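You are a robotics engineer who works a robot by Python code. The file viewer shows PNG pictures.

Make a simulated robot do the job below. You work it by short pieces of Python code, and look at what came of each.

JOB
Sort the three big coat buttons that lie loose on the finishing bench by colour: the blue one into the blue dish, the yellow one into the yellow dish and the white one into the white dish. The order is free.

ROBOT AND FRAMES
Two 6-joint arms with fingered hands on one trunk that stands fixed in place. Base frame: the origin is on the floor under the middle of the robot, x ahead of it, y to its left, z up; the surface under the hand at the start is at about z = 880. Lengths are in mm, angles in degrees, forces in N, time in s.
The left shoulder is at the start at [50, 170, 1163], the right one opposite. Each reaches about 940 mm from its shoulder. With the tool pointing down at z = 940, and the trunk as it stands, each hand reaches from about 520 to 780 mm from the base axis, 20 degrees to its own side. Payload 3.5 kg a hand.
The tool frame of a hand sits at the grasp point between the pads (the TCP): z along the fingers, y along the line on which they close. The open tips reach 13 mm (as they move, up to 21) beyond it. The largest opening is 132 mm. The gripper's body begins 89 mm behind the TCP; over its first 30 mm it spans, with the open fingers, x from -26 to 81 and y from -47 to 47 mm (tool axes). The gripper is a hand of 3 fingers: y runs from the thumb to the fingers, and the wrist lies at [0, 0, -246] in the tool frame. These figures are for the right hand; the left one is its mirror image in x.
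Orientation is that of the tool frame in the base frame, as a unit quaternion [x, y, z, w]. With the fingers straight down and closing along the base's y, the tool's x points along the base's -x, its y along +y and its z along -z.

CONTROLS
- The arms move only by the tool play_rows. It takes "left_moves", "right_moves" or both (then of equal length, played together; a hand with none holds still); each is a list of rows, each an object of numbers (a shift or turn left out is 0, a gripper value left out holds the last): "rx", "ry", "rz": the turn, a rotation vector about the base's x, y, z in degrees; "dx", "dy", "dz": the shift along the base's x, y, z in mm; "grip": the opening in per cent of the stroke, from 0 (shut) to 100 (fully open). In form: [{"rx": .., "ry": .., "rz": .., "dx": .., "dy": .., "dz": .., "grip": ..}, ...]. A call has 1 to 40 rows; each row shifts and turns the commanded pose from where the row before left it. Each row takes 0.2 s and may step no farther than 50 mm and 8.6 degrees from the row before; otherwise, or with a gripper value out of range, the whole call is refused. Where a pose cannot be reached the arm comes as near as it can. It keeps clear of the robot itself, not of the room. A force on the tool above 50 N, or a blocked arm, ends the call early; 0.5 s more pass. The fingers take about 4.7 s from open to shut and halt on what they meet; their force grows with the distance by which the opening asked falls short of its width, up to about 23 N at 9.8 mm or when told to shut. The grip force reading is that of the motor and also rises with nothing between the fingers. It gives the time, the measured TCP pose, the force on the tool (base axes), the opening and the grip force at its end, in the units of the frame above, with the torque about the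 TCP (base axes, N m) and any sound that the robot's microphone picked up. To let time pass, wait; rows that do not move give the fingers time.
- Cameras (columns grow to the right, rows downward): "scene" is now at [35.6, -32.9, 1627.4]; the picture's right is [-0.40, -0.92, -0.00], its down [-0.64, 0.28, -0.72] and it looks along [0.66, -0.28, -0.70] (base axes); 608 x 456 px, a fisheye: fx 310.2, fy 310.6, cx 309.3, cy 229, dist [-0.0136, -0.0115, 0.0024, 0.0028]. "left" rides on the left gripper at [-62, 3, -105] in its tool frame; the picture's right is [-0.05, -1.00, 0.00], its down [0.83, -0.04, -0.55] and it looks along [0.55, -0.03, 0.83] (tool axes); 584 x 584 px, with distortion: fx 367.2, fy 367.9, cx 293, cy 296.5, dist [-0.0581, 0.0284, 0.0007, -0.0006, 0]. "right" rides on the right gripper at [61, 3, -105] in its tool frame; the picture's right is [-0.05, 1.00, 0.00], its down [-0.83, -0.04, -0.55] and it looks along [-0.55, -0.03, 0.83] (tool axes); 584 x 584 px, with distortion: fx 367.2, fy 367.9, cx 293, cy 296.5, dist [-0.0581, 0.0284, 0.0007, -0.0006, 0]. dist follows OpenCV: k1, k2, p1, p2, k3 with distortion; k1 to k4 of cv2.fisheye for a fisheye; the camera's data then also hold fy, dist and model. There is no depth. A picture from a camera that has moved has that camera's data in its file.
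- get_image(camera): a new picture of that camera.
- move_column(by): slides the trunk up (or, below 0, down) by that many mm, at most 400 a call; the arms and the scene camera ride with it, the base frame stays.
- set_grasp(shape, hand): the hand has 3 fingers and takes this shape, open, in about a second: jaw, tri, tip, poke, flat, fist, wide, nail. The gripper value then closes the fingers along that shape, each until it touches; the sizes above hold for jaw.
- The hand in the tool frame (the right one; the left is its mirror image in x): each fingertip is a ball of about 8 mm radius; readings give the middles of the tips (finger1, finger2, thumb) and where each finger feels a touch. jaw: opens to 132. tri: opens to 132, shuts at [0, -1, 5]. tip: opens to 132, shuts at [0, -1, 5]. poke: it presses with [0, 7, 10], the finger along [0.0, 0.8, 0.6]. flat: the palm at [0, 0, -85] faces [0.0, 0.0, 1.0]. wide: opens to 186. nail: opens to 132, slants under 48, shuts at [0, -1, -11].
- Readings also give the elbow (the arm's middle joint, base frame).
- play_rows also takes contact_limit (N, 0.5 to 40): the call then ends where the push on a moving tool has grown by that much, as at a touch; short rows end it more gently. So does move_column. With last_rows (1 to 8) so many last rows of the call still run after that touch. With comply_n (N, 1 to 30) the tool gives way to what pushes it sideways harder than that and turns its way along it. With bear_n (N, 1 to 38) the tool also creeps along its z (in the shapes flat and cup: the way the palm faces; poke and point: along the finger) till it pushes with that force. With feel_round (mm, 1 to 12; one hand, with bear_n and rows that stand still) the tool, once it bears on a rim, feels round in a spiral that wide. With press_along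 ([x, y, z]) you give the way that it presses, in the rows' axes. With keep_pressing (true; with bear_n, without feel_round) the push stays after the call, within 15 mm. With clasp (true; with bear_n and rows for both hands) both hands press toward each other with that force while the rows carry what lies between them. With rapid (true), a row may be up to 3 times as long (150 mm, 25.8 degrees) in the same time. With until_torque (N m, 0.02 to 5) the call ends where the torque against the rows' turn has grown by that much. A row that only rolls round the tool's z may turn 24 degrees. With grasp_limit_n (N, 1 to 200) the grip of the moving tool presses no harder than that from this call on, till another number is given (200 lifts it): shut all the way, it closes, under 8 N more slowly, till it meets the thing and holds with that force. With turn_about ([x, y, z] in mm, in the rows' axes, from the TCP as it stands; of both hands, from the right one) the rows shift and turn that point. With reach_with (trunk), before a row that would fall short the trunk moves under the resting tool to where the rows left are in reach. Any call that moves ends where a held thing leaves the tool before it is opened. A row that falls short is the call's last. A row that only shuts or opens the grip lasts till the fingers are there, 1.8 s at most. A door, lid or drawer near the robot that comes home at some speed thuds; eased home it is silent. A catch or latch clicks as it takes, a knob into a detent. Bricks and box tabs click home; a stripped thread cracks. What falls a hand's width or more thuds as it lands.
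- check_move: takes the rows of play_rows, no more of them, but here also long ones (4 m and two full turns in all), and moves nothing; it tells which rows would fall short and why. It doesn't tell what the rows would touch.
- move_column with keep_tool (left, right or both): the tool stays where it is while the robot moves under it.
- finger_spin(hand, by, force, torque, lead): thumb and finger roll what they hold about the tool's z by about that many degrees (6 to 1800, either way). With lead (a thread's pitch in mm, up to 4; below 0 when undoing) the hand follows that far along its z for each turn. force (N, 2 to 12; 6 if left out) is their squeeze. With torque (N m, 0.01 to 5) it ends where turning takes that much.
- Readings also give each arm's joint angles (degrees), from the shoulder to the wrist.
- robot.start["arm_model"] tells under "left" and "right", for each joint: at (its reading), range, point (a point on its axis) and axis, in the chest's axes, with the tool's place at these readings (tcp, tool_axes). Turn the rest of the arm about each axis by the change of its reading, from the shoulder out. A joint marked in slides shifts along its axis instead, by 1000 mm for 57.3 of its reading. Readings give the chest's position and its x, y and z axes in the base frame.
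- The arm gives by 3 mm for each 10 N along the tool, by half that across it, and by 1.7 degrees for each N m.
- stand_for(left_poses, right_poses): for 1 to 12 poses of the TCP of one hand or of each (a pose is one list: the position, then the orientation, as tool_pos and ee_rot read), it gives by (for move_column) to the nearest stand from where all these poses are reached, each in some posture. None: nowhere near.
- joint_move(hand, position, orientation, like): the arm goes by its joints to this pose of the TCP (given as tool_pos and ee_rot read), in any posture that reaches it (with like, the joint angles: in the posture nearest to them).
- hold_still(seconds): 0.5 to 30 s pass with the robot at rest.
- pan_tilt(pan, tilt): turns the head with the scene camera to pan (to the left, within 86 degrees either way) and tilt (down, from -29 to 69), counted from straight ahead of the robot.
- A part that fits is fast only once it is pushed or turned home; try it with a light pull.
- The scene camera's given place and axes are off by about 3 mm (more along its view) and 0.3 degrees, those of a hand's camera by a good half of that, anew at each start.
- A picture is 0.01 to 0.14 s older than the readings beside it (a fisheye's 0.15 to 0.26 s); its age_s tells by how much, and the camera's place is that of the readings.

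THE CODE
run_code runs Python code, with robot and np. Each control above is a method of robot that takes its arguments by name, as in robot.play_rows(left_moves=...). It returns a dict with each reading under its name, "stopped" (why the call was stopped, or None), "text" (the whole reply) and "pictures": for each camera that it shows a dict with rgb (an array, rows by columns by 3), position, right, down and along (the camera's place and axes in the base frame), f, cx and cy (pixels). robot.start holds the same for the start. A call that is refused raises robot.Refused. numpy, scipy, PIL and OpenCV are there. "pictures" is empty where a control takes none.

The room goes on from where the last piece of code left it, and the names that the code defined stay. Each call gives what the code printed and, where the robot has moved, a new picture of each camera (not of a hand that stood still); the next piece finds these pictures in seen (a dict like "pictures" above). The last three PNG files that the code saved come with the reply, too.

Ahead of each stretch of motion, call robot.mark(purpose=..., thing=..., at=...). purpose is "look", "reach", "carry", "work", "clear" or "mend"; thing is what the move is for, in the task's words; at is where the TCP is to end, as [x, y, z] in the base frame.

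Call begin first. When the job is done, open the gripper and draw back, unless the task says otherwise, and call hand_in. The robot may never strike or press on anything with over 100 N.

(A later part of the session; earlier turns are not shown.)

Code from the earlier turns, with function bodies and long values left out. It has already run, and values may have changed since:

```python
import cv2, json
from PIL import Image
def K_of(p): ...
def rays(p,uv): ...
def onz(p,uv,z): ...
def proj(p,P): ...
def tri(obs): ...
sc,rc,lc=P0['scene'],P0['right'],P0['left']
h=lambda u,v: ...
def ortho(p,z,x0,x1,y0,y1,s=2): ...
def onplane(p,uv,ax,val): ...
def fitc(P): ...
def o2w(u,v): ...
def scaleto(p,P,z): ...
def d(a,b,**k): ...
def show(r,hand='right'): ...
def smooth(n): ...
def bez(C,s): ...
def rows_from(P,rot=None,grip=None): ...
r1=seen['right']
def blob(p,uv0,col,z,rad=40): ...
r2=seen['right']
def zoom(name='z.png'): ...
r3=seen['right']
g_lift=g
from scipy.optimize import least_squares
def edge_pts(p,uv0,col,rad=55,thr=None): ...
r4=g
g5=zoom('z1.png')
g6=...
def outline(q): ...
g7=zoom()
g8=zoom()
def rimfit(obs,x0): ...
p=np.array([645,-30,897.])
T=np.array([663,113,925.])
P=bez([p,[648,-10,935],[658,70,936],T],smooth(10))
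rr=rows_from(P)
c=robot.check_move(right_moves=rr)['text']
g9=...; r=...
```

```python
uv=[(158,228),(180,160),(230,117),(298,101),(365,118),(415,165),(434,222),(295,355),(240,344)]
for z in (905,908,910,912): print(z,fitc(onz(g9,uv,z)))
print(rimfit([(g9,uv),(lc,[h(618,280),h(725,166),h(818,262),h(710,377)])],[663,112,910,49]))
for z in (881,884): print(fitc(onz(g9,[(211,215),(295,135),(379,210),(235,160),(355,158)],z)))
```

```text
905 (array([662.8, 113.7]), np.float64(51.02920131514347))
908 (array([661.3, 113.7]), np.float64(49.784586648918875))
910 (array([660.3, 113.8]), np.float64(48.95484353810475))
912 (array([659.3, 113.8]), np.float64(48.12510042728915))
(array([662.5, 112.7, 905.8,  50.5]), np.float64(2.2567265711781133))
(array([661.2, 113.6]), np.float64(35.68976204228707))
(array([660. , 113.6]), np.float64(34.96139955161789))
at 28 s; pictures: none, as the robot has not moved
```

```python
P=bez([[663,113.6,924],[661.5,114,902]],smooth(4))
r=robot.play_rows(right_moves=rows_from(P));show(r)
robot.mark(purpose='clear',thing='blue button in the blue dish',at=[661,114,935])
r=robot.play_rows(right_moves=[{'grip':17},{'dz':0}]);show(r)
g=zoom()
```

```text
t 28.9 stopped None
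  right_tool_pos [659.7, 112.9, 902.7]
  right_ee_rot [-0.001, 1.0, -0.001, 0.0]
  right_wrist_force [0.6, 0.2, -0.4]
  right_ft_torque [0.03, -0.01, -0.02]
  right_width 15.1
  right_grip_force 2.3
  right_shape nail
  right_fingertips [[11.9, 16.1, -10.7], [-12.2, 12.7, -11.1], [-0.2, -18.1, -12.3]]
  right_touch [[7.1, 10.2, -3.6], [-7.0, 8.0, -3.4], [2.2, -13.1, -4.0]]
  right_joint angles [-25.0, 89.0, 0.0, 14.4, 0.0, -88.9, -65.0]
  right_elbow [570.2, 72.9, 1153.8]
  right joints allow a turn about the tool's z of [230.0, -100.0]
  chest position [-0.2, 0.2, 1162.1]
t 30.1 stopped None
  right_tool_pos [659.7, 112.5, 902.7]
  right_ee_rot [-0.001, 1.0, -0.001, 0.0]
  right_wrist_force [0.0, -0.4, 0.0]
  right_mean force [-0.25, -0.06, -0.19]
  right_ft_torque [-0.01, 0.02, -0.01]
  right_width 21.6
  right_grip_force 0.1
  right_shape nail
  right_fingertips [[11.5, 18.9, -9.4], [-11.6, 19.2, -10.3], [-0.7, -20.6, -11.7]]
  right_joint angles [-24.9, 89.0, 0.0, 14.4, 0.0, -88.9, -65.1]
  right_elbow [568.4, 72.3, 1154.8]
  right joints allow a turn about the tool's z of [230.0, -100.0]
  chest position [-0.2, 0.2, 1162.1]
at 30 s; pictures: scene, right, z.png
```

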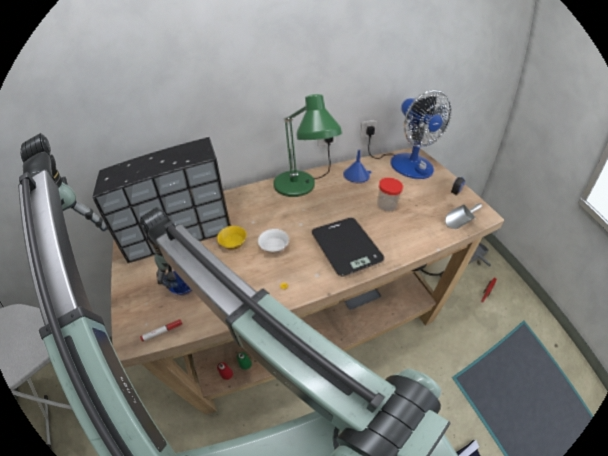

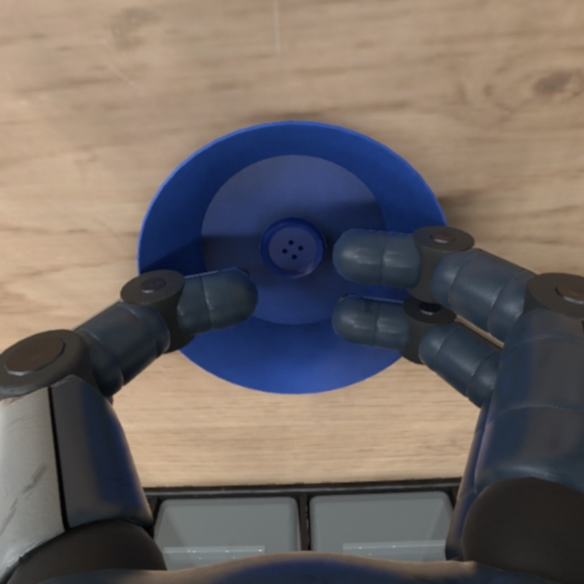

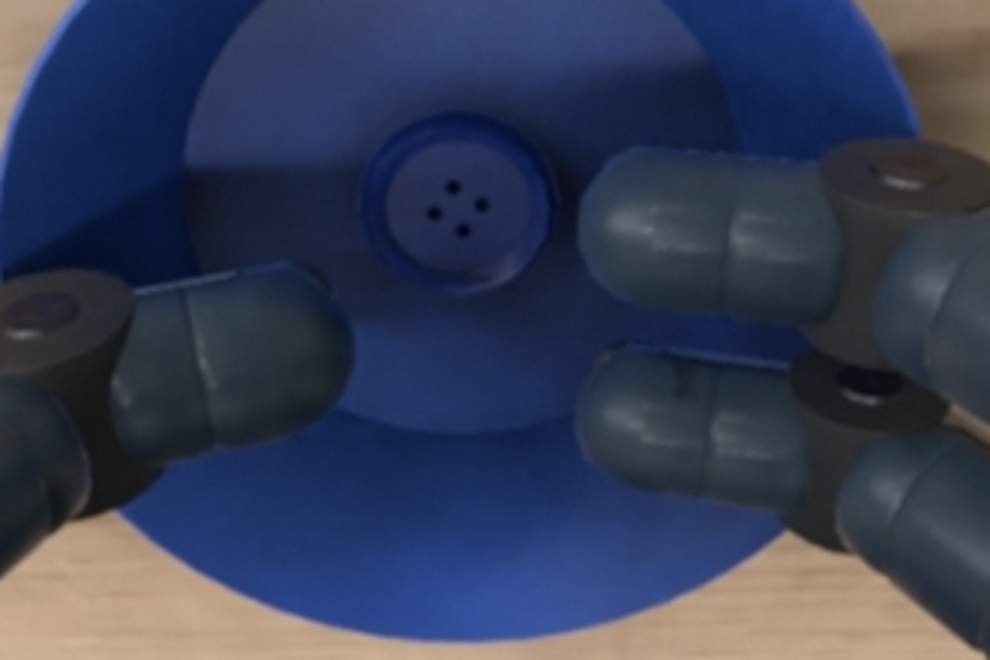

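```python
robot.mark(purpose='reach',thing='white button',at=[513,-104,876])
p=np.array(r['right_tool_pos'])
T=np.array([513,-104,886.])
n=14
P=bez([p,p+[0,0,55],[640,85,960],[530,-80,940],T+[0,0,40],T],smooth(n))
grip=[17 if (i<6 and P[i-1][2]<915) else 27 for i in range(n+1)]
print(P,grip)
rr=rows_from(P,grip=grip)
c=robot.check_move(right_moves=rr)['text'];print(c)
if c.startswith('every'):
    r=robot.play_rows(right_moves=rr);show(r)
    g=zoom();print(blob(g,(293,268),'white',881.5,55))
```

```text
[[ 659.7  112.5  902.7]
 [ 659.7  112.4  906.6]
 [ 659.   111.5  916.4]
 [ 656.   107.2  928.3]
 [ 648.3   95.9  938.8]
 [ 633.6   74.2  945.4]
 [ 611.8   42.   947. ]
 [ 585.5    3.2  944. ]
 [ 559.4  -35.5  937.3]
 [ 538.   -67.2  928.1]
 [ 523.8  -88.3  917.5]
 [ 516.4  -99.1  906.5]
 [ 513.6 -103.1  896.3]
 [ 513.  -103.9  888.9]
 [ 513.  -104.   886. ]] [17, 17, 17, 27, 27, 27, 27, 27, 27, 27, 27, 27, 27, 27, 27]
every row is in reach
right fingertips at the last pose, as now bent (base frame): [[501.0, -84.0, 896.0], [525.0, -84.0, 897.0], [513.0, -124.0, 898.0]]
t 33.5 stopped None
  right_tool_pos [512.7, -100.3, 887.8]
  right_ee_rot [-0.001, 1.0, -0.001, 0.0]
  right_wrist_force [-0.3, 0.5, -0.8]
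  right_ft_torque [-0.02, -0.02, -0.03]
  right_width 33.3
  right_grip_force 0.0
  right_shape nail
  right_fingertips [[11.3, 25.5, -10.2], [-12.9, 25.5, -10.9], [-0.1, -27.1, -12.2]]
  right_joint angles [-8.4, 86.5, 0.0, 2.8, 0.0, -86.4, -81.6]
  right_elbow [414.7, -112.9, 1140.5]
  right joints allow a turn about the tool's z of [250.0, -90.0]
  chest position [-0.4, -0.1, 1162.1]
(array([ 512.1, -104.6]), np.float64(24.434523373293175), array([284.6, 266.2]))
at 34 s; pictures: scene, right, z.png
```

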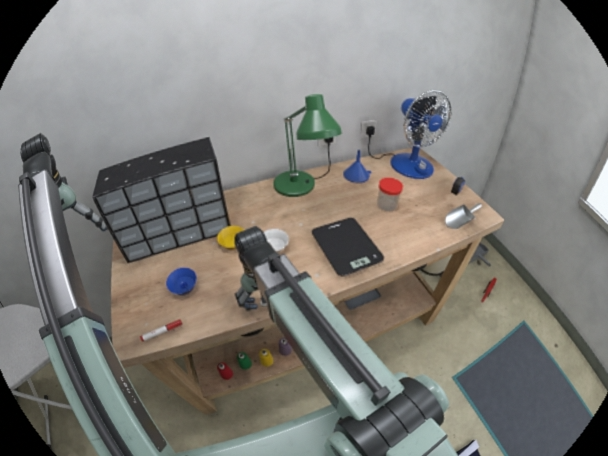

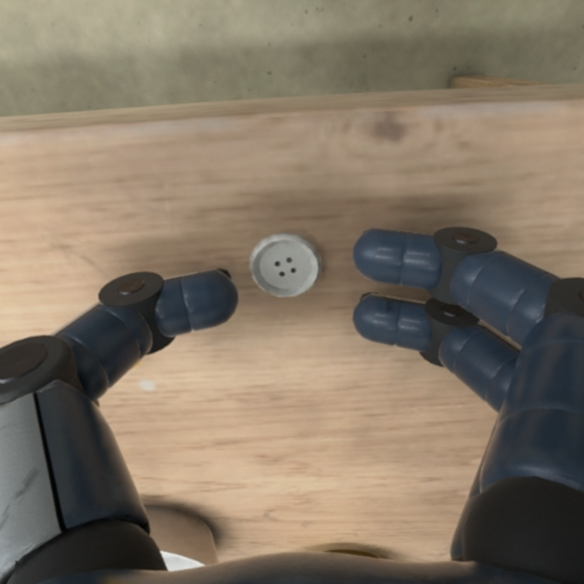

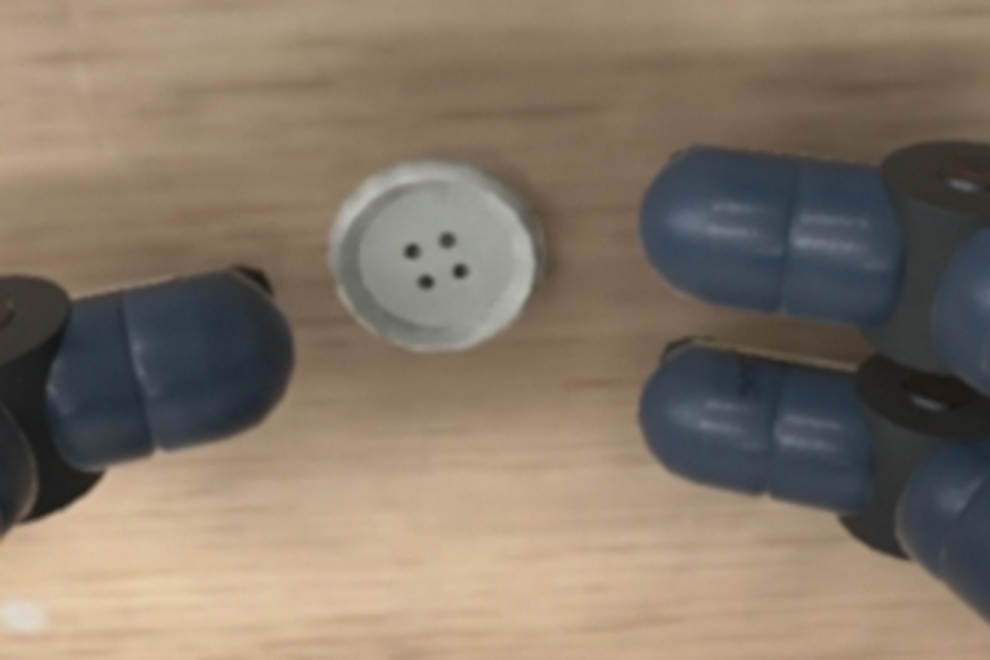

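```python
r=robot.play_rows(right_moves=[{'dx':-0.8,'dy':-3,'dz':-4},{'dx':-0.2,'dy':-0.8,'dz':-5}]+[{'dz':0}]*5,bear_n=4);show(r)
g=zoom('z1.png');b=blob(g,(293,280),'white',881.5,52);print(b)
if r['right_mean force'][2]>2 and abs(b[2][0]-293)<8 and abs(b[2][1]-282)<6:
    r=robot.play_rows(right_moves=[{'grip':0},{'dz':0},{'dz':0}],bear_n=4,grasp_limit_n=5);show(r)
    g=zoom('z2.png')
```

```text
t 35.5 stopped None
  right_tool_pos [512.3, -106.0, 877.3]
  right_ee_rot [-0.001, 1.0, 0.0, 0.001]
  right_wrist_force [0.8, 0.8, 4.4]
  right_mean force [-0.1, 1.04, 4.95]
  right_ft_torque [0.05, 0.0, 0.01]
  right_width 35.7
  right_grip_force 0.0
  right_shape nail
  right_fingertips [[11.7, 25.6, -11.3], [-12.9, 25.5, -10.9], [-0.1, -27.1, -12.2]]
  right_touch [[12.9, 21.2, -2.1], [-11.0, 21.2, -2.6], [-0.4, -27.3, -2.5]]
  right_joint angles [-7.9, 85.2, 0.0, 2.7, 0.1, -85.1, -82.1]
  right_elbow [408.7, -120.7, 1132.4]
  right joints allow a turn about the tool's z of [250.0, -90.0]
  chest position [-0.6, 0.0, 1162.1]
(array([ 511.1, -104.3]), np.float64(24.4143078648966), array([295.4, 284.6]))
t 37.3 stopped None
  right_tool_pos [512.6, -106.3, 876.8]
  right_ee_rot [-0.001, 1.0, -0.001, 0.001]
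  right_wrist_force [0.7, -0.4, 3.6]
  right_mean force [-0.29, 0.13, 3.56]
  right_ft_torque [0.03, -0.02, 0.03]
  right_width 16.1
  right_grip_force 5.8
  right_shape nail
  right_fingertips [[11.8, 13.9, -10.6], [-11.5, 15.0, -11.1], [0.2, -18.9, -12.2]]
  right_touch [[8.1, 9.9, -4.5], [-8.2, 11.5, -4.0], [0.7, -13.5, -7.3]]
  right_joint angles [-7.9, 85.2, 0.0, 2.7, 0.0, -85.1, -82.0]
  right_elbow [414.4, -119.7, 1130.5]
  right joints allow a turn about the tool's z of [250.0, -90.0]
  chest position [-0.5, -0.1, 1162.1]
at 37 s; pictures: scene, right, z1.png, z2.png
```

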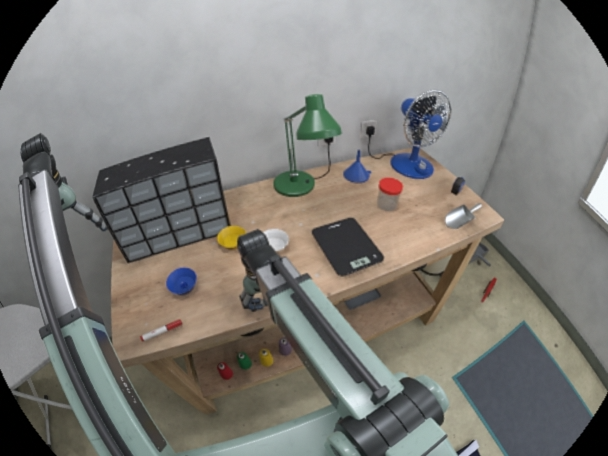

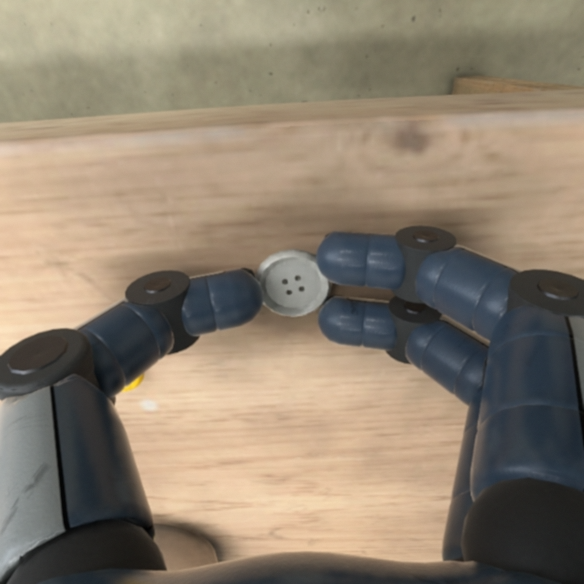

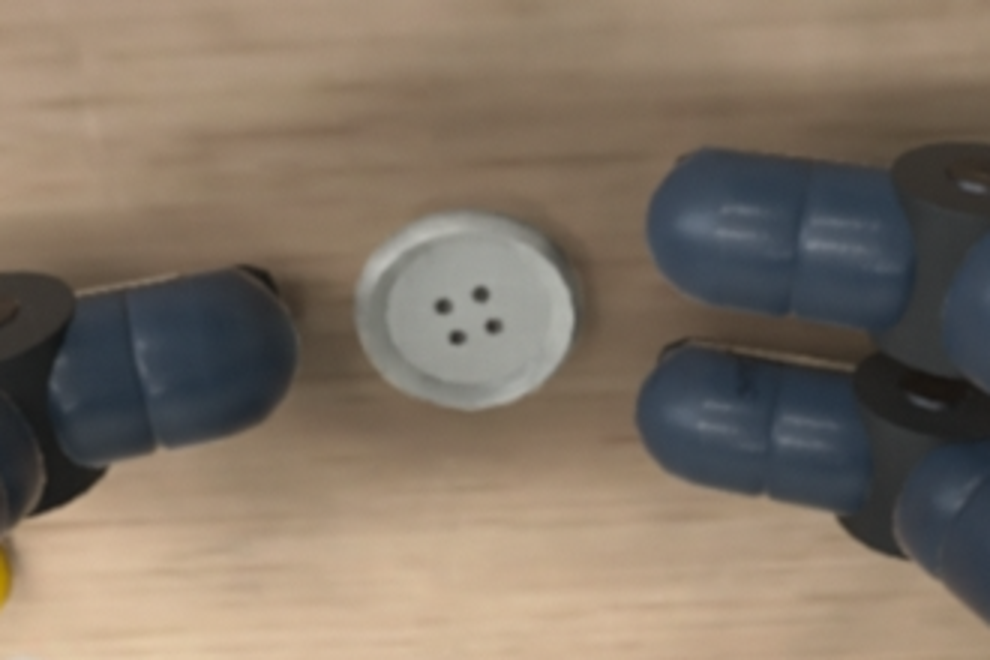

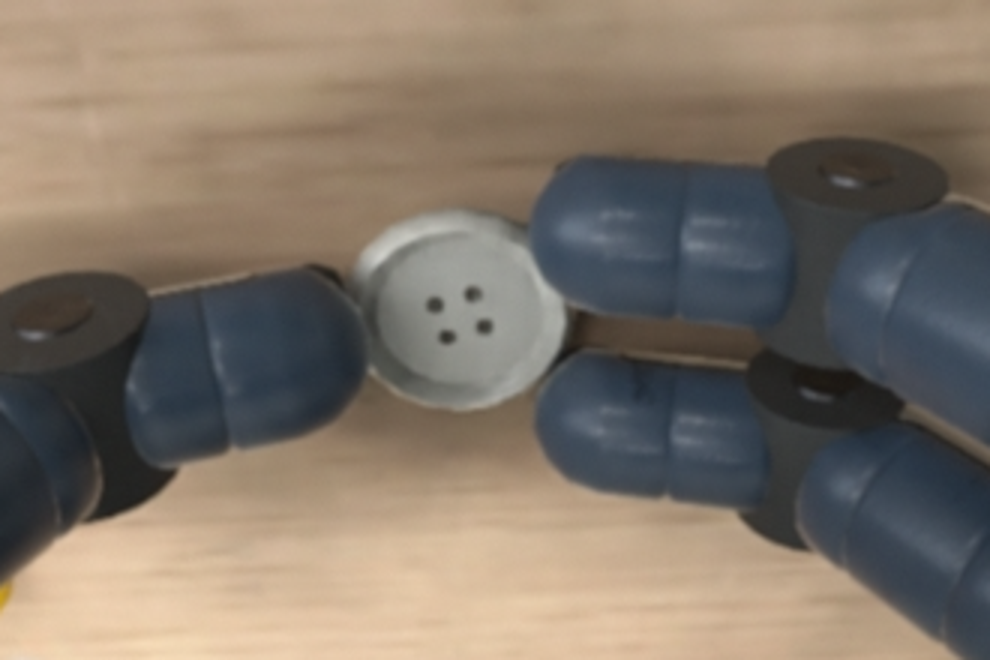

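```python
print(fitc(onz(r4,[(301,482),(280,519),(210,532),(150,512),(170,399),(260,430)],909.5)),fitc(onz(rc,[h(775,580),h(850,638),h(948,552),h(870,492)],909.5)))
robot.mark(purpose='carry',thing='white button into the white dish',at=[708,-203,902])
p=np.array(r['right_tool_pos'])+[0,0,16]
T=np.array([708,-203,925.])
P=bez([p,[560,-125,897],[630,-163,945],T],smooth(13))
print(P)
rr=[{'dz':8}]*2+rows_from(P)
r=robot.play_rows(right_moves=rr,grasp_limit_n=2.5);show(r)
g=zoom()
```

```text
(array([ 709.4, -195.7]), np.float64(45.038245918511606)) (array([ 708.1, -203.8]), np.float64(49.69967877262776))
[[ 512.6 -106.3  892.8]
 [ 515.  -107.3  893. ]
 [ 521.9 -110.1  894.1]
 [ 533.  -114.9  896.6]
 [ 548.  -121.7  901.1]
 [ 566.4 -130.5  907.2]
 [ 587.5 -141.   914.4]
 [ 610.4 -152.6  921.3]
 [ 633.9 -164.7  926.6]
 [ 656.6 -176.4  929.4]
 [ 676.8 -186.9  929.7]
 [ 693.2 -195.4  928. ]
 [ 704.1 -201.   926. ]
 [ 708.  -203.   925. ]]
t 40.7 stopped None
  right_tool_pos [708.1, -202.4, 925.1]
  right_ee_rot [-0.001, 1.0, -0.001, 0.0]
  right_wrist_force [-0.6, 0.3, -0.4]
  right_ft_torque [-0.02, 0.01, 0.02]
  right_width 14.3
  right_grip_force 2.6
  right_shape nail
  right_fingertips [[11.8, 13.9, -10.6], [-11.8, 14.5, -10.1], [0.2, -20.1, -11.0]]
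  right_touch [[7.3, 9.2, -3.1], [-7.3, 9.7, -3.0], [-0.5, -13.2, -4.3]]
  right_joint angles [2.8, 90.8, 0.0, 13.7, 0.0, -90.8, -92.8]
  right_elbow [606.1, -198.5, 1169.3]
  right joints allow a turn about the tool's z of [260.0, -80.0]
  chest position [-0.1, -0.3, 1162.1]
at 41 s; pictures: scene, right, z.png
```

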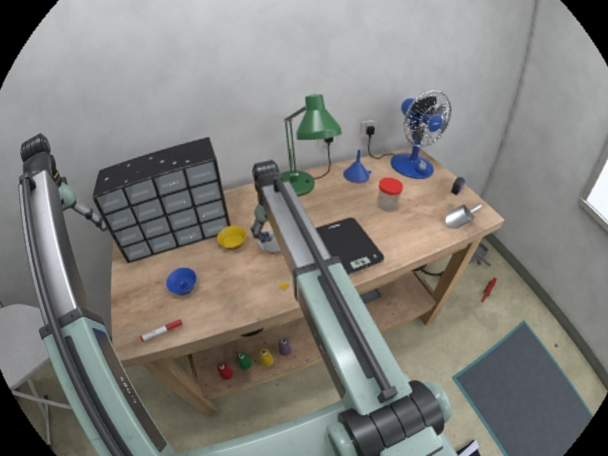

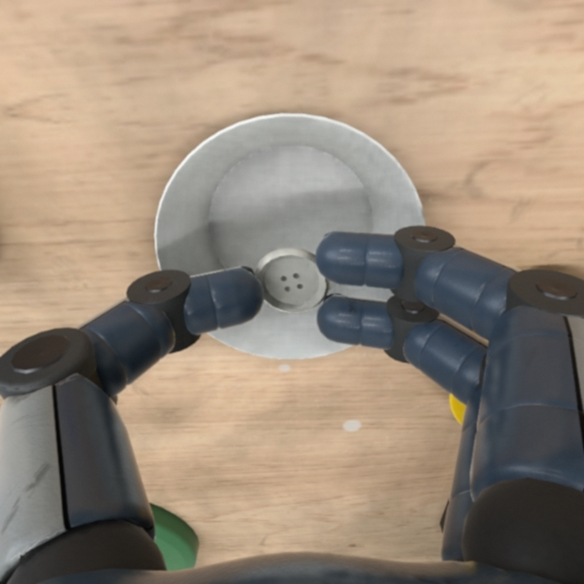

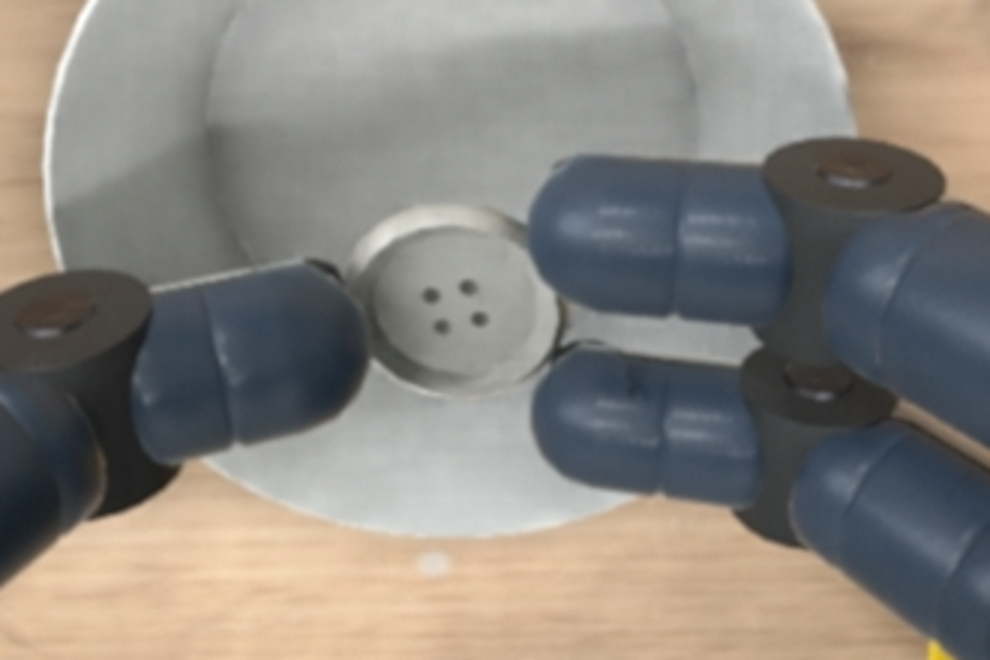

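```python
uv=[(154,235),(290,112),(425,222),(290,359),(190,153),(385,148)]
cen,rad=fitc(onz(g,uv,909.5));print(cen,rad)
p=np.array(r['right_tool_pos'])
assert np.linalg.norm(cen-p[:2])<6
P=bez([p,[cen[0],cen[1],902]],smooth(4))
r=robot.play_rows(right_moves=rows_from(P));show(r)
robot.mark(purpose='clear',thing='white button in the white dish',at=[708,-203,935])
r=robot.play_rows(right_moves=[{'grip':17},{'dz':0}]);show(r)
```

```text
[ 709.2 -202.5] 49.4515380578879
t 42.0 stopped None
  right_tool_pos [710.2, -203.8, 901.7]
  right_ee_rot [-0.001, 1.0, -0.001, 0.0]
  right_wrist_force [0.2, -0.4, -0.6]
  right_ft_torque [-0.01, 0.03, 0.0]
  right_width 14.3
  right_grip_force 2.6
  right_shape nail
  right_fingertips [[11.8, 13.9, -10.6], [-11.8, 14.5, -10.1], [0.2, -20.1, -11.0]]
  right_touch [[7.0, 9.0, -2.5], [-6.6, 9.2, -2.8], [-1.8, -13.0, -4.4]]
  right_joint angles [2.9, 88.7, 0.0, 13.8, 0.0, -88.7, -92.9]
  right_elbow [610.1, -198.6, 1147.8]
  right joints allow a turn about the tool's z of [260.0, -80.0]
  chest position [-0.1, -0.3, 1162.1]
t 43.7 stopped None
  right_tool_pos [710.5, -202.9, 902.3]
  right_ee_rot [-0.001, 1.0, 0.0, 0.001]
  right_wrist_force [-0.2, 0.4, 3.7]
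  right_mean force [0.2, -0.34, 1.82]
  right_ft_torque [0.05, 0.01, 0.02]
  right_width 23.6
  right_grip_force 0.1
  right_shape nail
  right_fingertips [[11.7, 19.5, -10.4], [-12.1, 19.7, -10.3], [-0.2, -21.9, -10.7]]
  right_touch [[12.7, 42.7, -9.4], [-12.2, 43.9, -8.4], [0.2, -46.5, -9.2]]
  right_joint angles [2.9, 88.8, 0.0, 13.8, 0.1, -88.7, -92.9]
  right_elbow [611.2, -198.8, 1150.9]
  right joints allow a turn about the tool's z of [260.0, -80.0]
  chest position [-0.4, -0.2, 1162.1]
at 44 s; pictures: scene, right
```

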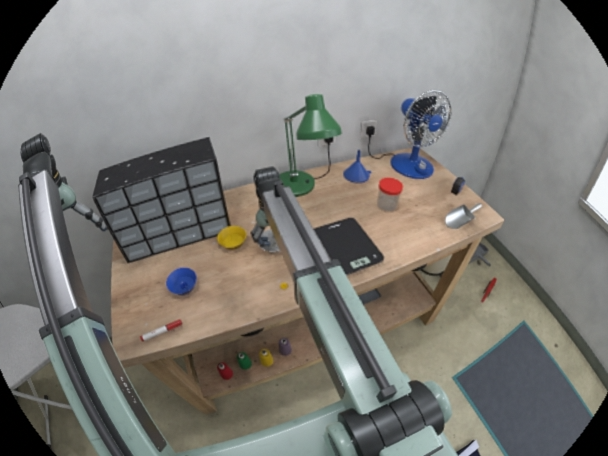

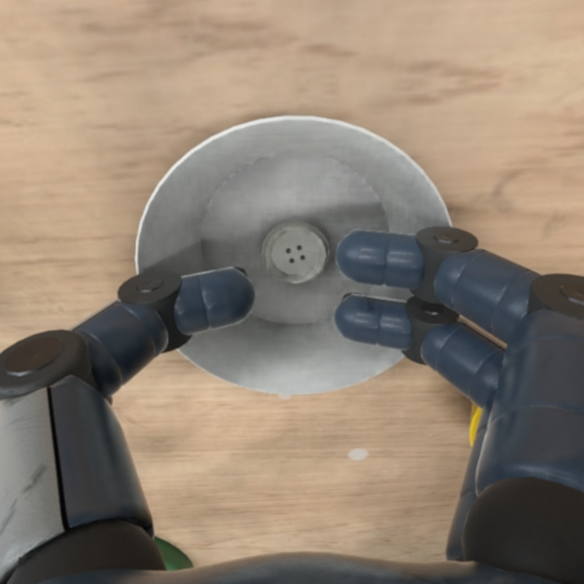

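```python
robot.mark(purpose='reach',thing='yellow button',at=[546,-177,876])
p=np.array(r['right_tool_pos'])
T=np.array([546,-177,886.])
n=12
P=bez([p,p+[0,0,50],[695,-201,950],[555,-178,930],T+[0,0,30],T],smooth(n))
grip=[17 if (i<6 and P[i-1][2]<914) else 27 for i in range(n+1)]
print(P,grip)
r=robot.play_rows(right_moves=rows_from(P,grip=grip));show(r)
g=zoom();b=blob(g,(293,268),'yellow',881.5,55);print(b)
```

```text
[[ 710.5 -202.9  902.3]
 [ 710.4 -202.9  907. ]
 [ 709.3 -202.7  918.1]
 [ 703.6 -201.9  929.9]
 [ 688.5 -199.5  937.7]
 [ 661.5 -195.3  939.4]
 [ 626.2 -189.7  935.3]
 [ 591.5 -184.1  927.2]
 [ 565.7 -180.   917. ]
 [ 551.8 -177.9  906.2]
 [ 546.9 -177.1  896.3]
 [ 546.  -177.   888.9]
 [ 546.  -177.   886. ]] [17, 17, 17, 27, 27, 27, 27, 27, 27, 27, 27, 27, 27]
t 46.5 stopped None
  right_tool_pos [545.0, -175.9, 884.5]
  right_ee_rot [-0.001, 1.0, -0.001, 0.0]
  right_wrist_force [-0.8, -0.4, 0.7]
  right_ft_torque [0.01, 0.01, 0.01]
  right_width 34.0
  right_grip_force 0.2
  right_shape nail
  right_fingertips [[11.6, 24.1, -9.4], [-12.2, 25.6, -10.9], [-0.9, -27.1, -11.5]]
  right_joint angles [0.8, 86.3, 0.0, 4.3, 0.0, -86.3, -90.8]
  right_elbow [441.4, -176.1, 1139.4]
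  right joints allow a turn about the tool's z of [260.0, -80.0]
  chest position [-0.3, -0.2, 1162.1]
(array([ 546.1, -176.7]), np.float64(24.550364993453655), array([291.1, 277. ]))
at 47 s; pictures: scene, right, z.png
```

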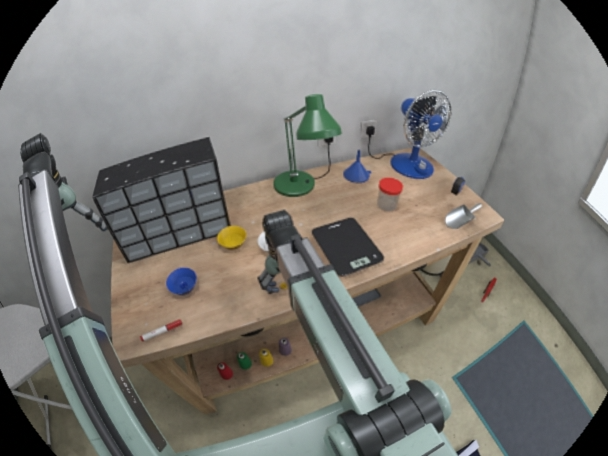

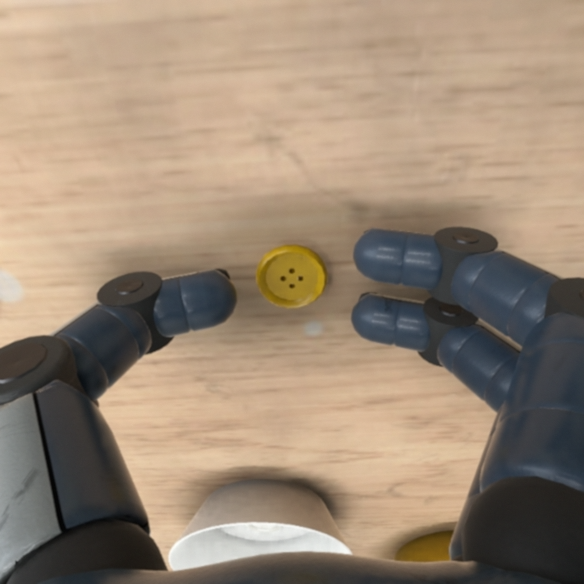

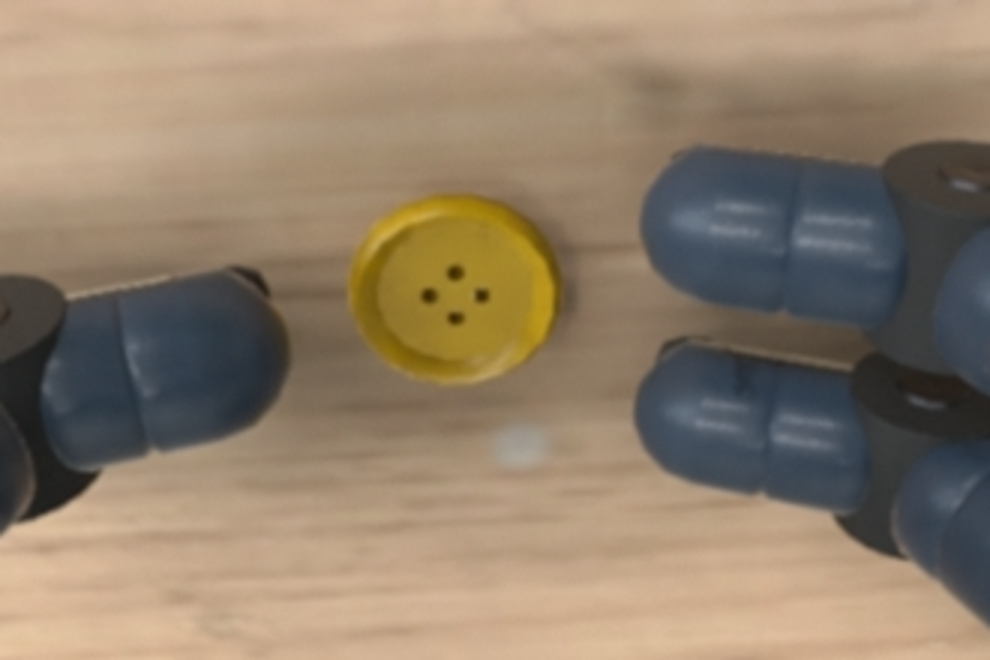

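```python
r=robot.play_rows(right_moves=[{'dx':1.6,'dy':-0.4,'dz':-3},{'dx':0.3,'dz':-3.5}]+[{'dz':0}]*5,bear_n=4);show(r)
g=zoom('z1.png');b=blob(g,(293,280),'yellow',881.5,52);print(b)
if r['right_mean force'][2]>2 and abs(b[2][0]-293)<8 and abs(b[2][1]-283)<5:
    r=robot.play_rows(right_moves=[{'grip':0},{'dz':0},{'dz':0}],bear_n=4,grasp_limit_n=5);show(r)
    g=zoom('z2.png')
```

```text
t 48.3 stopped None
  right_tool_pos [546.0, -177.8, 876.8]
  right_ee_rot [-0.001, 1.0, -0.001, 0.001]
  right_wrist_force [0.1, -1.2, 6.1]
  right_mean force [-0.03, 0.12, 5.11]
  right_ft_torque [0.02, 0.0, 0.01]
  right_width 35.7
  right_grip_force 0.0
  right_shape nail
  right_fingertips [[11.8, 26.2, -11.4], [-12.2, 25.6, -10.9], [-0.9, -27.1, -11.5]]
  right_touch [[12.7, 20.8, -3.5], [-10.9, 21.2, -2.9], [0.4, -25.4, -2.7]]
  right_joint angles [0.9, 85.5, 0.0, 4.4, 0.0, -85.4, -90.8]
  right_elbow [448.3, -174.8, 1132.1]
  right joints allow a turn about the tool's z of [260.0, -80.0]
  chest position [-0.7, -0.2, 1162.1]
(array([ 545.1, -177.4]), np.float64(24.449470833843883), array([292.7, 283.1]))
t 50.1 stopped None
  right_tool_pos [546.1, -177.4, 876.0]
  right_ee_rot [-0.001, 1.0, -0.001, 0.001]
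  right_wrist_force [0.0, 1.0, 4.0]
  right_mean force [-0.11, 0.33, 3.63]
  right_ft_torque [0.03, 0.02, 0.0]
  right_width 16.0
  right_grip_force 4.8
  right_shape nail
  right_fingertips [[12.6, 14.6, -10.8], [-12.4, 13.2, -10.8], [0.2, -19.2, -12.9]]
  right_touch [[8.1, 10.1, -3.7], [-8.3, 10.6, -4.1], [-0.2, -12.7, -6.5]]
  right_joint angles [0.8, 85.5, 0.0, 4.4, 0.0, -85.4, -90.8]
  right_elbow [448.3, -174.8, 1132.1]
  right joints allow a turn about the tool's z of [260.0, -80.0]
  chest position [-0.5, -0.1, 1162.1]
at 50 s; pictures: scene, right, z1.png, z2.png
```

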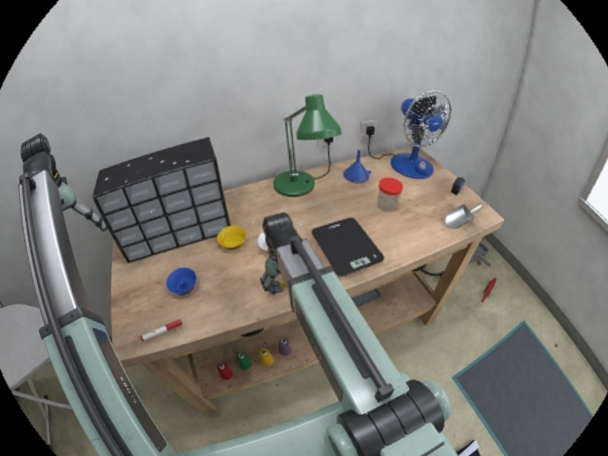

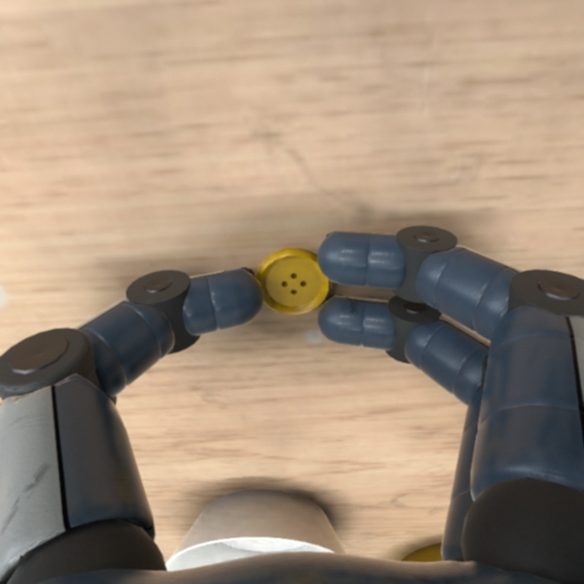

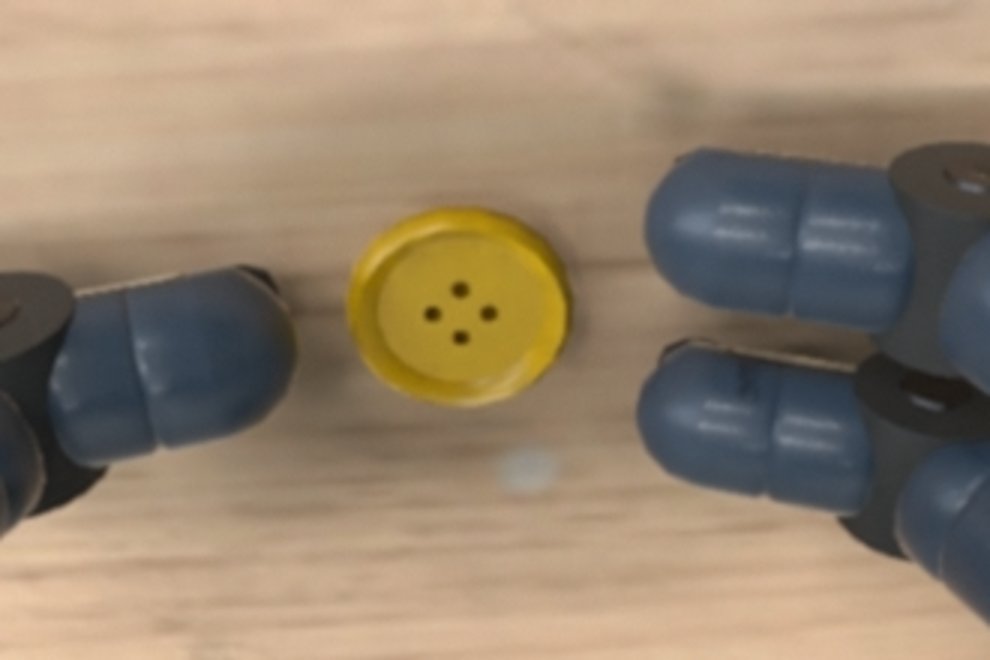

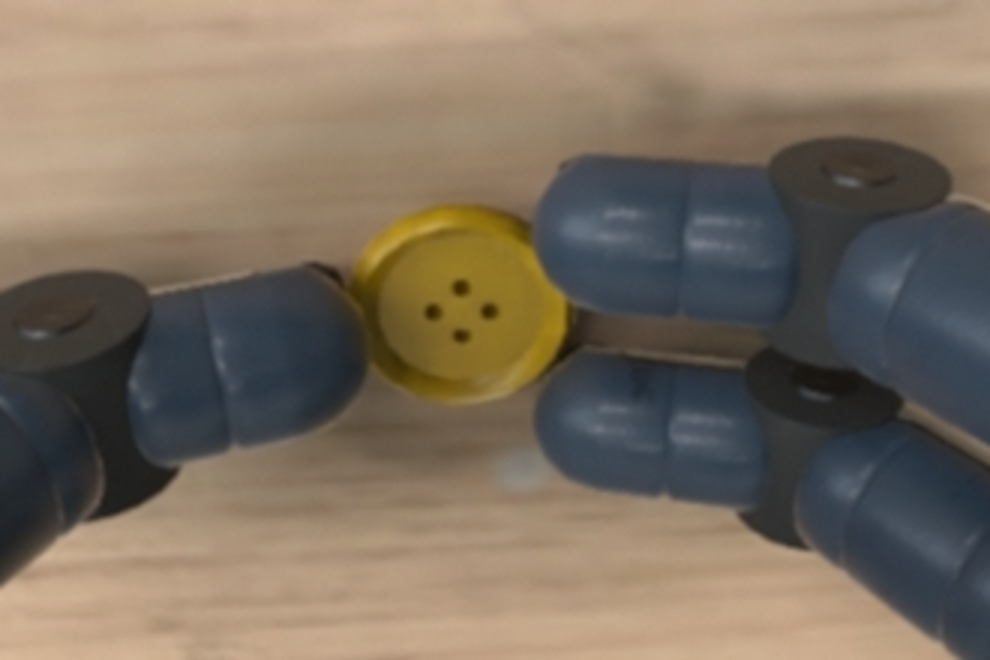

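```python
print('cabinet foot',onz(g9,[(300,453)],879))
robot.mark(purpose='carry',thing='yellow button into the yellow dish',at=[779,-80,907])
p=np.array(r['right_tool_pos'])+[0,0,16]
T=np.array([778,-80,928.])
s=smooth(15)
P=bez([p,[600,-143,897],[690,-100,948],T],s)
rot=np.outer(s,[0,-12,0])
print(P)
rr=[{'dz':8}]*2+rows_from(P,rot=rot)
c=robot.check_move(right_moves=rr+[{'dz':-22,'dx':2}])['text'];print(c)
if c.startswith('every'):
    r=robot.play_rows(right_moves=rr,grasp_limit_n=2.5);show(r)
    g=zoom()
```

```text
cabinet foot [[829.6 108.7 879. ]]
[[ 546.1 -177.4  892. ]
 [ 548.2 -176.1  892.2]
 [ 554.2 -172.3  893. ]
 [ 564.  -166.4  894.9]
 [ 577.6 -158.7  898.2]
 [ 594.6 -149.5  903.1]
 [ 614.8 -139.3  909.3]
 [ 637.3 -128.6  916. ]
 [ 661.4 -118.1  922.5]
 [ 686.  -108.3  927.8]
 [ 709.8  -99.6  931.3]
 [ 731.7  -92.5  932.6]
 [ 750.5  -87.   932.1]
 [ 765.2  -83.1  930.4]
 [ 774.6  -80.8  928.7]
 [ 778.   -80.   928. ]]
every row is in reach
right fingertips at the last pose, as now bent (base frame): [[766.0, -65.0, 913.0], [789.0, -66.0, 918.0], [777.0, -99.0, 917.0]]
t 54.0 stopped None
  right_tool_pos [779.2, -79.5, 927.8]
  right_ee_rot [0.001, 0.995, -0.002, 0.104]
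  right_wrist_force [0.2, 0.7, 0.6]
  right_ft_torque [-0.01, -0.03, 0.01]
  right_width 15.2
  right_grip_force 2.5
  right_shape nail
  right_fingertips [[11.1, 14.4, -10.6], [-12.4, 13.2, -10.8], [0.2, -19.2, -12.9]]
  right_touch [[6.2, 9.0, -3.1], [-6.4, 9.2, -3.1], [-1.1, -13.0, -3.8]]
  right_joint angles [-7.7, 90.5, 0.0, 15.1, -1.9, -78.7, -82.0]
  right_elbow [625.8, -91.9, 1169.5]
  right joints allow a turn about the tool's z of [250.0, -90.0]
  chest position [-0.1, -0.1, 1162.1]
at 54 s; pictures: scene, right, z.png
```

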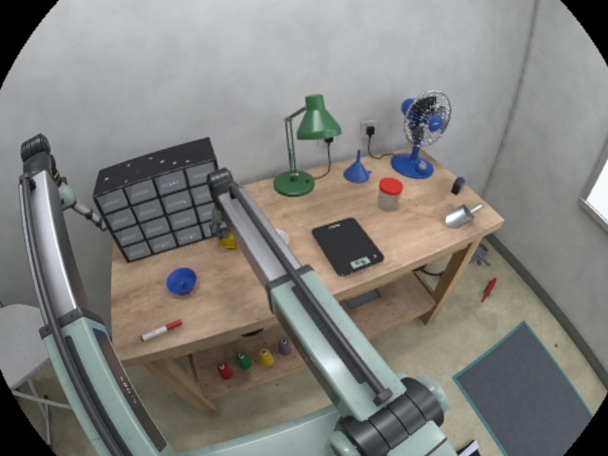

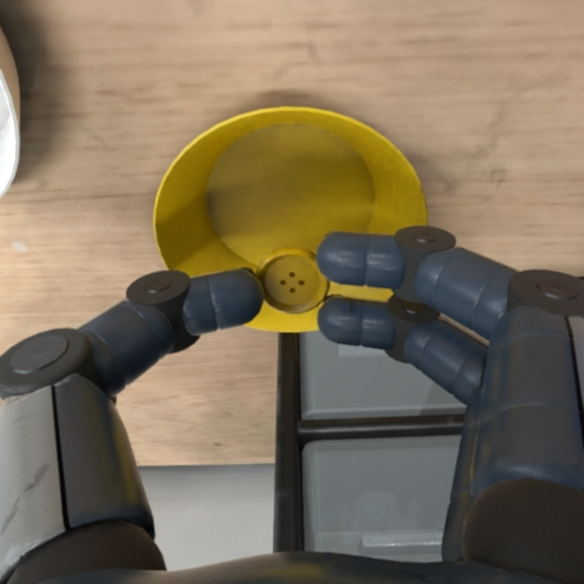

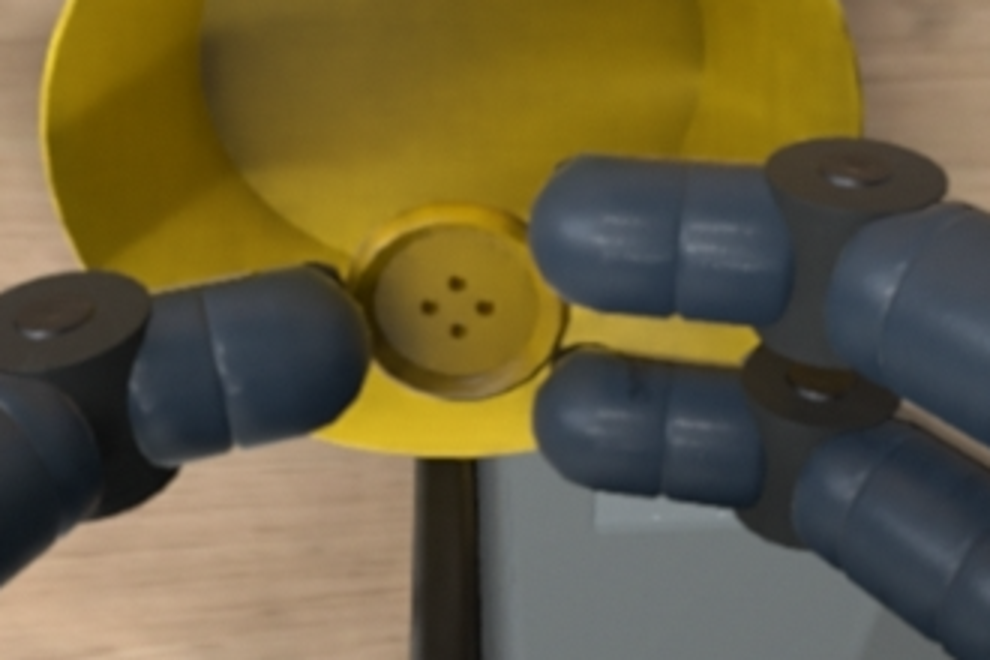

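```python
uv=[(153,220),(290,107),(427,218),(290,332),(190,143),(385,138)]
cen,rad=fitc(onz(g,uv,910.5));print(cen,rad)
p=np.array(r['right_tool_pos'])
assert np.linalg.norm(cen-p[:2])<6
P=bez([p,[cen[0]+2,cen[1],908]],smooth(4))
r=robot.play_rows(right_moves=rows_from(P));show(r)
robot.mark(purpose='clear',thing='yellow button in the yellow dish',at=[590,-290,1030])
r=robot.play_rows(right_moves=[{'grip':16.5},{'dz':0}]);show(r)
```

```text
[779.4 -79.4] 49.05318638589932
t 55.2 stopped None
  right_tool_pos [780.2, -79.4, 908.8]
  right_ee_rot [0.001, 0.995, -0.001, 0.104]
  right_wrist_force [-0.9, 0.2, -0.2]
  right_ft_torque [-0.03, 0.0, -0.02]
  right_width 15.2
  right_grip_force 2.6
  right_shape nail
  right_fingertips [[11.1, 14.4, -10.6], [-12.4, 13.2, -10.8], [0.2, -19.2, -12.9]]
  right_touch [[7.6, 8.9, -3.2], [-7.7, 10.0, -3.0], [-1.4, -13.4, -3.3]]
  right_joint angles [-7.7, 88.9, 0.0, 15.2, -1.9, -77.0, -82.0]
  right_elbow [629.5, -91.9, 1147.0]
  right joints allow a turn about the tool's z of [250.0, -90.0]
  chest position [-0.1, -0.1, 1162.1]
t 56.4 stopped None
  right_tool_pos [780.3, -79.4, 908.8]
  right_ee_rot [0.001, 0.995, -0.001, 0.104]
  right_wrist_force [-0.6, -0.5, -0.4]
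  right_mean force [-0.14, 0.05, -0.19]
  right_ft_torque [0.02, -0.02, 0.01]
  right_width 20.9
  right_grip_force 0.1
  right_shape nail
  right_fingertips [[11.8, 17.5, -10.8], [-11.8, 19.0, -10.9], [0.3, -20.0, -11.9]]
  right_joint angles [-7.7, 88.9, 0.0, 15.2, -1.9, -77.0, -82.0]
  right_elbow [629.5, -91.9, 1147.0]
  right joints allow a turn about the tool's z of [250.0, -90.0]
  chest position [-0.1, -0.1, 1162.1]
at 56 s; pictures: scene, right
```

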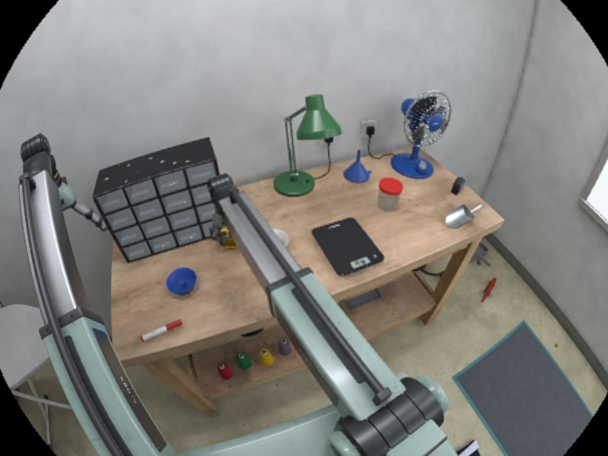

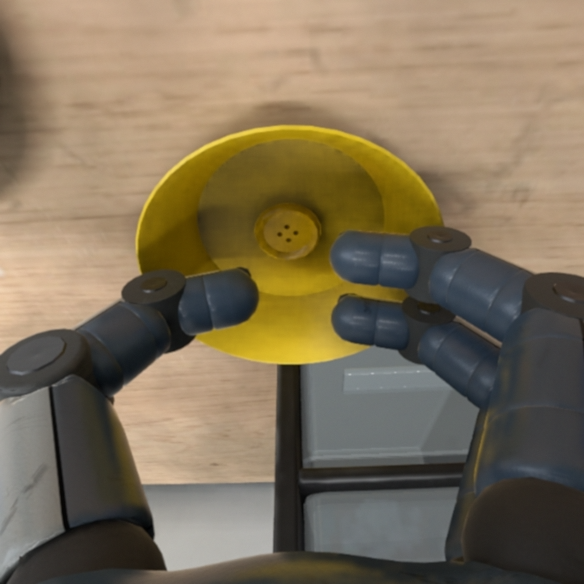

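```python
T=np.array([620,-150,1080.])
robot.mark(purpose='clear',thing='yellow button in the yellow dish',at=T.tolist())
p=np.array(r['right_tool_pos'])
n=16;s=smooth(n)
P=bez([p,p+[-12,0,70],[700,-110,1040],T],s)
rot=np.outer(s**2,[0,12,0])
grip=[16.5 if (i==0 or P[i-1][2]<916) else 100 for i in range(n+1)]
rr=rows_from(P,rot=rot,grip=grip)
c=robot.check_move(right_moves=rr)['text'];print(c)
if c.startswith('every'):
    r=robot.play_rows(right_moves=rr,grasp_limit_n=200);show(r)
gl=robot.get_image(camera='left')['pictures']['left']
gs=robot.get_image(camera='scene')['pictures']['scene']
Image.fromarray(gl['rgb'][40:220,410:584]).resize((174*4,180*4),Image.BICUBIC).save('z1.png')
Image.fromarray(np.vstack([cv2.resize(q['rgb'][80:380,90:520],None,fx=2.2,fy=2.2,interpolation=cv2.INTER_CUBIC) for q in (sc,gs)])).save('z2.png')
```

```text
every row is in reach
right fingertips at the last pose, as now bent (base frame): [[607.0, -132.0, 1089.0], [631.0, -131.0, 1089.0], [619.0, -170.0, 1091.0]]
t 60.0 stopped None
  right_tool_pos [620.2, -149.5, 1078.3]
  right_ee_rot [0.001, 1.0, 0.0, 0.004]
  right_wrist_force [0.5, -0.5, -0.5]
  right_ft_torque [0.01, -0.05, 0.05]
  right_width 131.0
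  right_grip_force 0.1
  right_shape nail
  right_fingertips [[12.4, 74.1, 5.1], [-11.3, 73.6, 4.9], [0.4, -76.0, 3.9]]
  right_joint angles [-2.1, 106.0, 0.0, 9.8, 0.0, -105.6, -87.9]
  right_elbow [526.1, -153.6, 1297.8]
  right joints allow a turn about the tool's z of [260.0, -80.0]
  chest position [-0.3, -0.2, 1162.1]
at 60 s; pictures: scene, right, z1.png, z2.png
```

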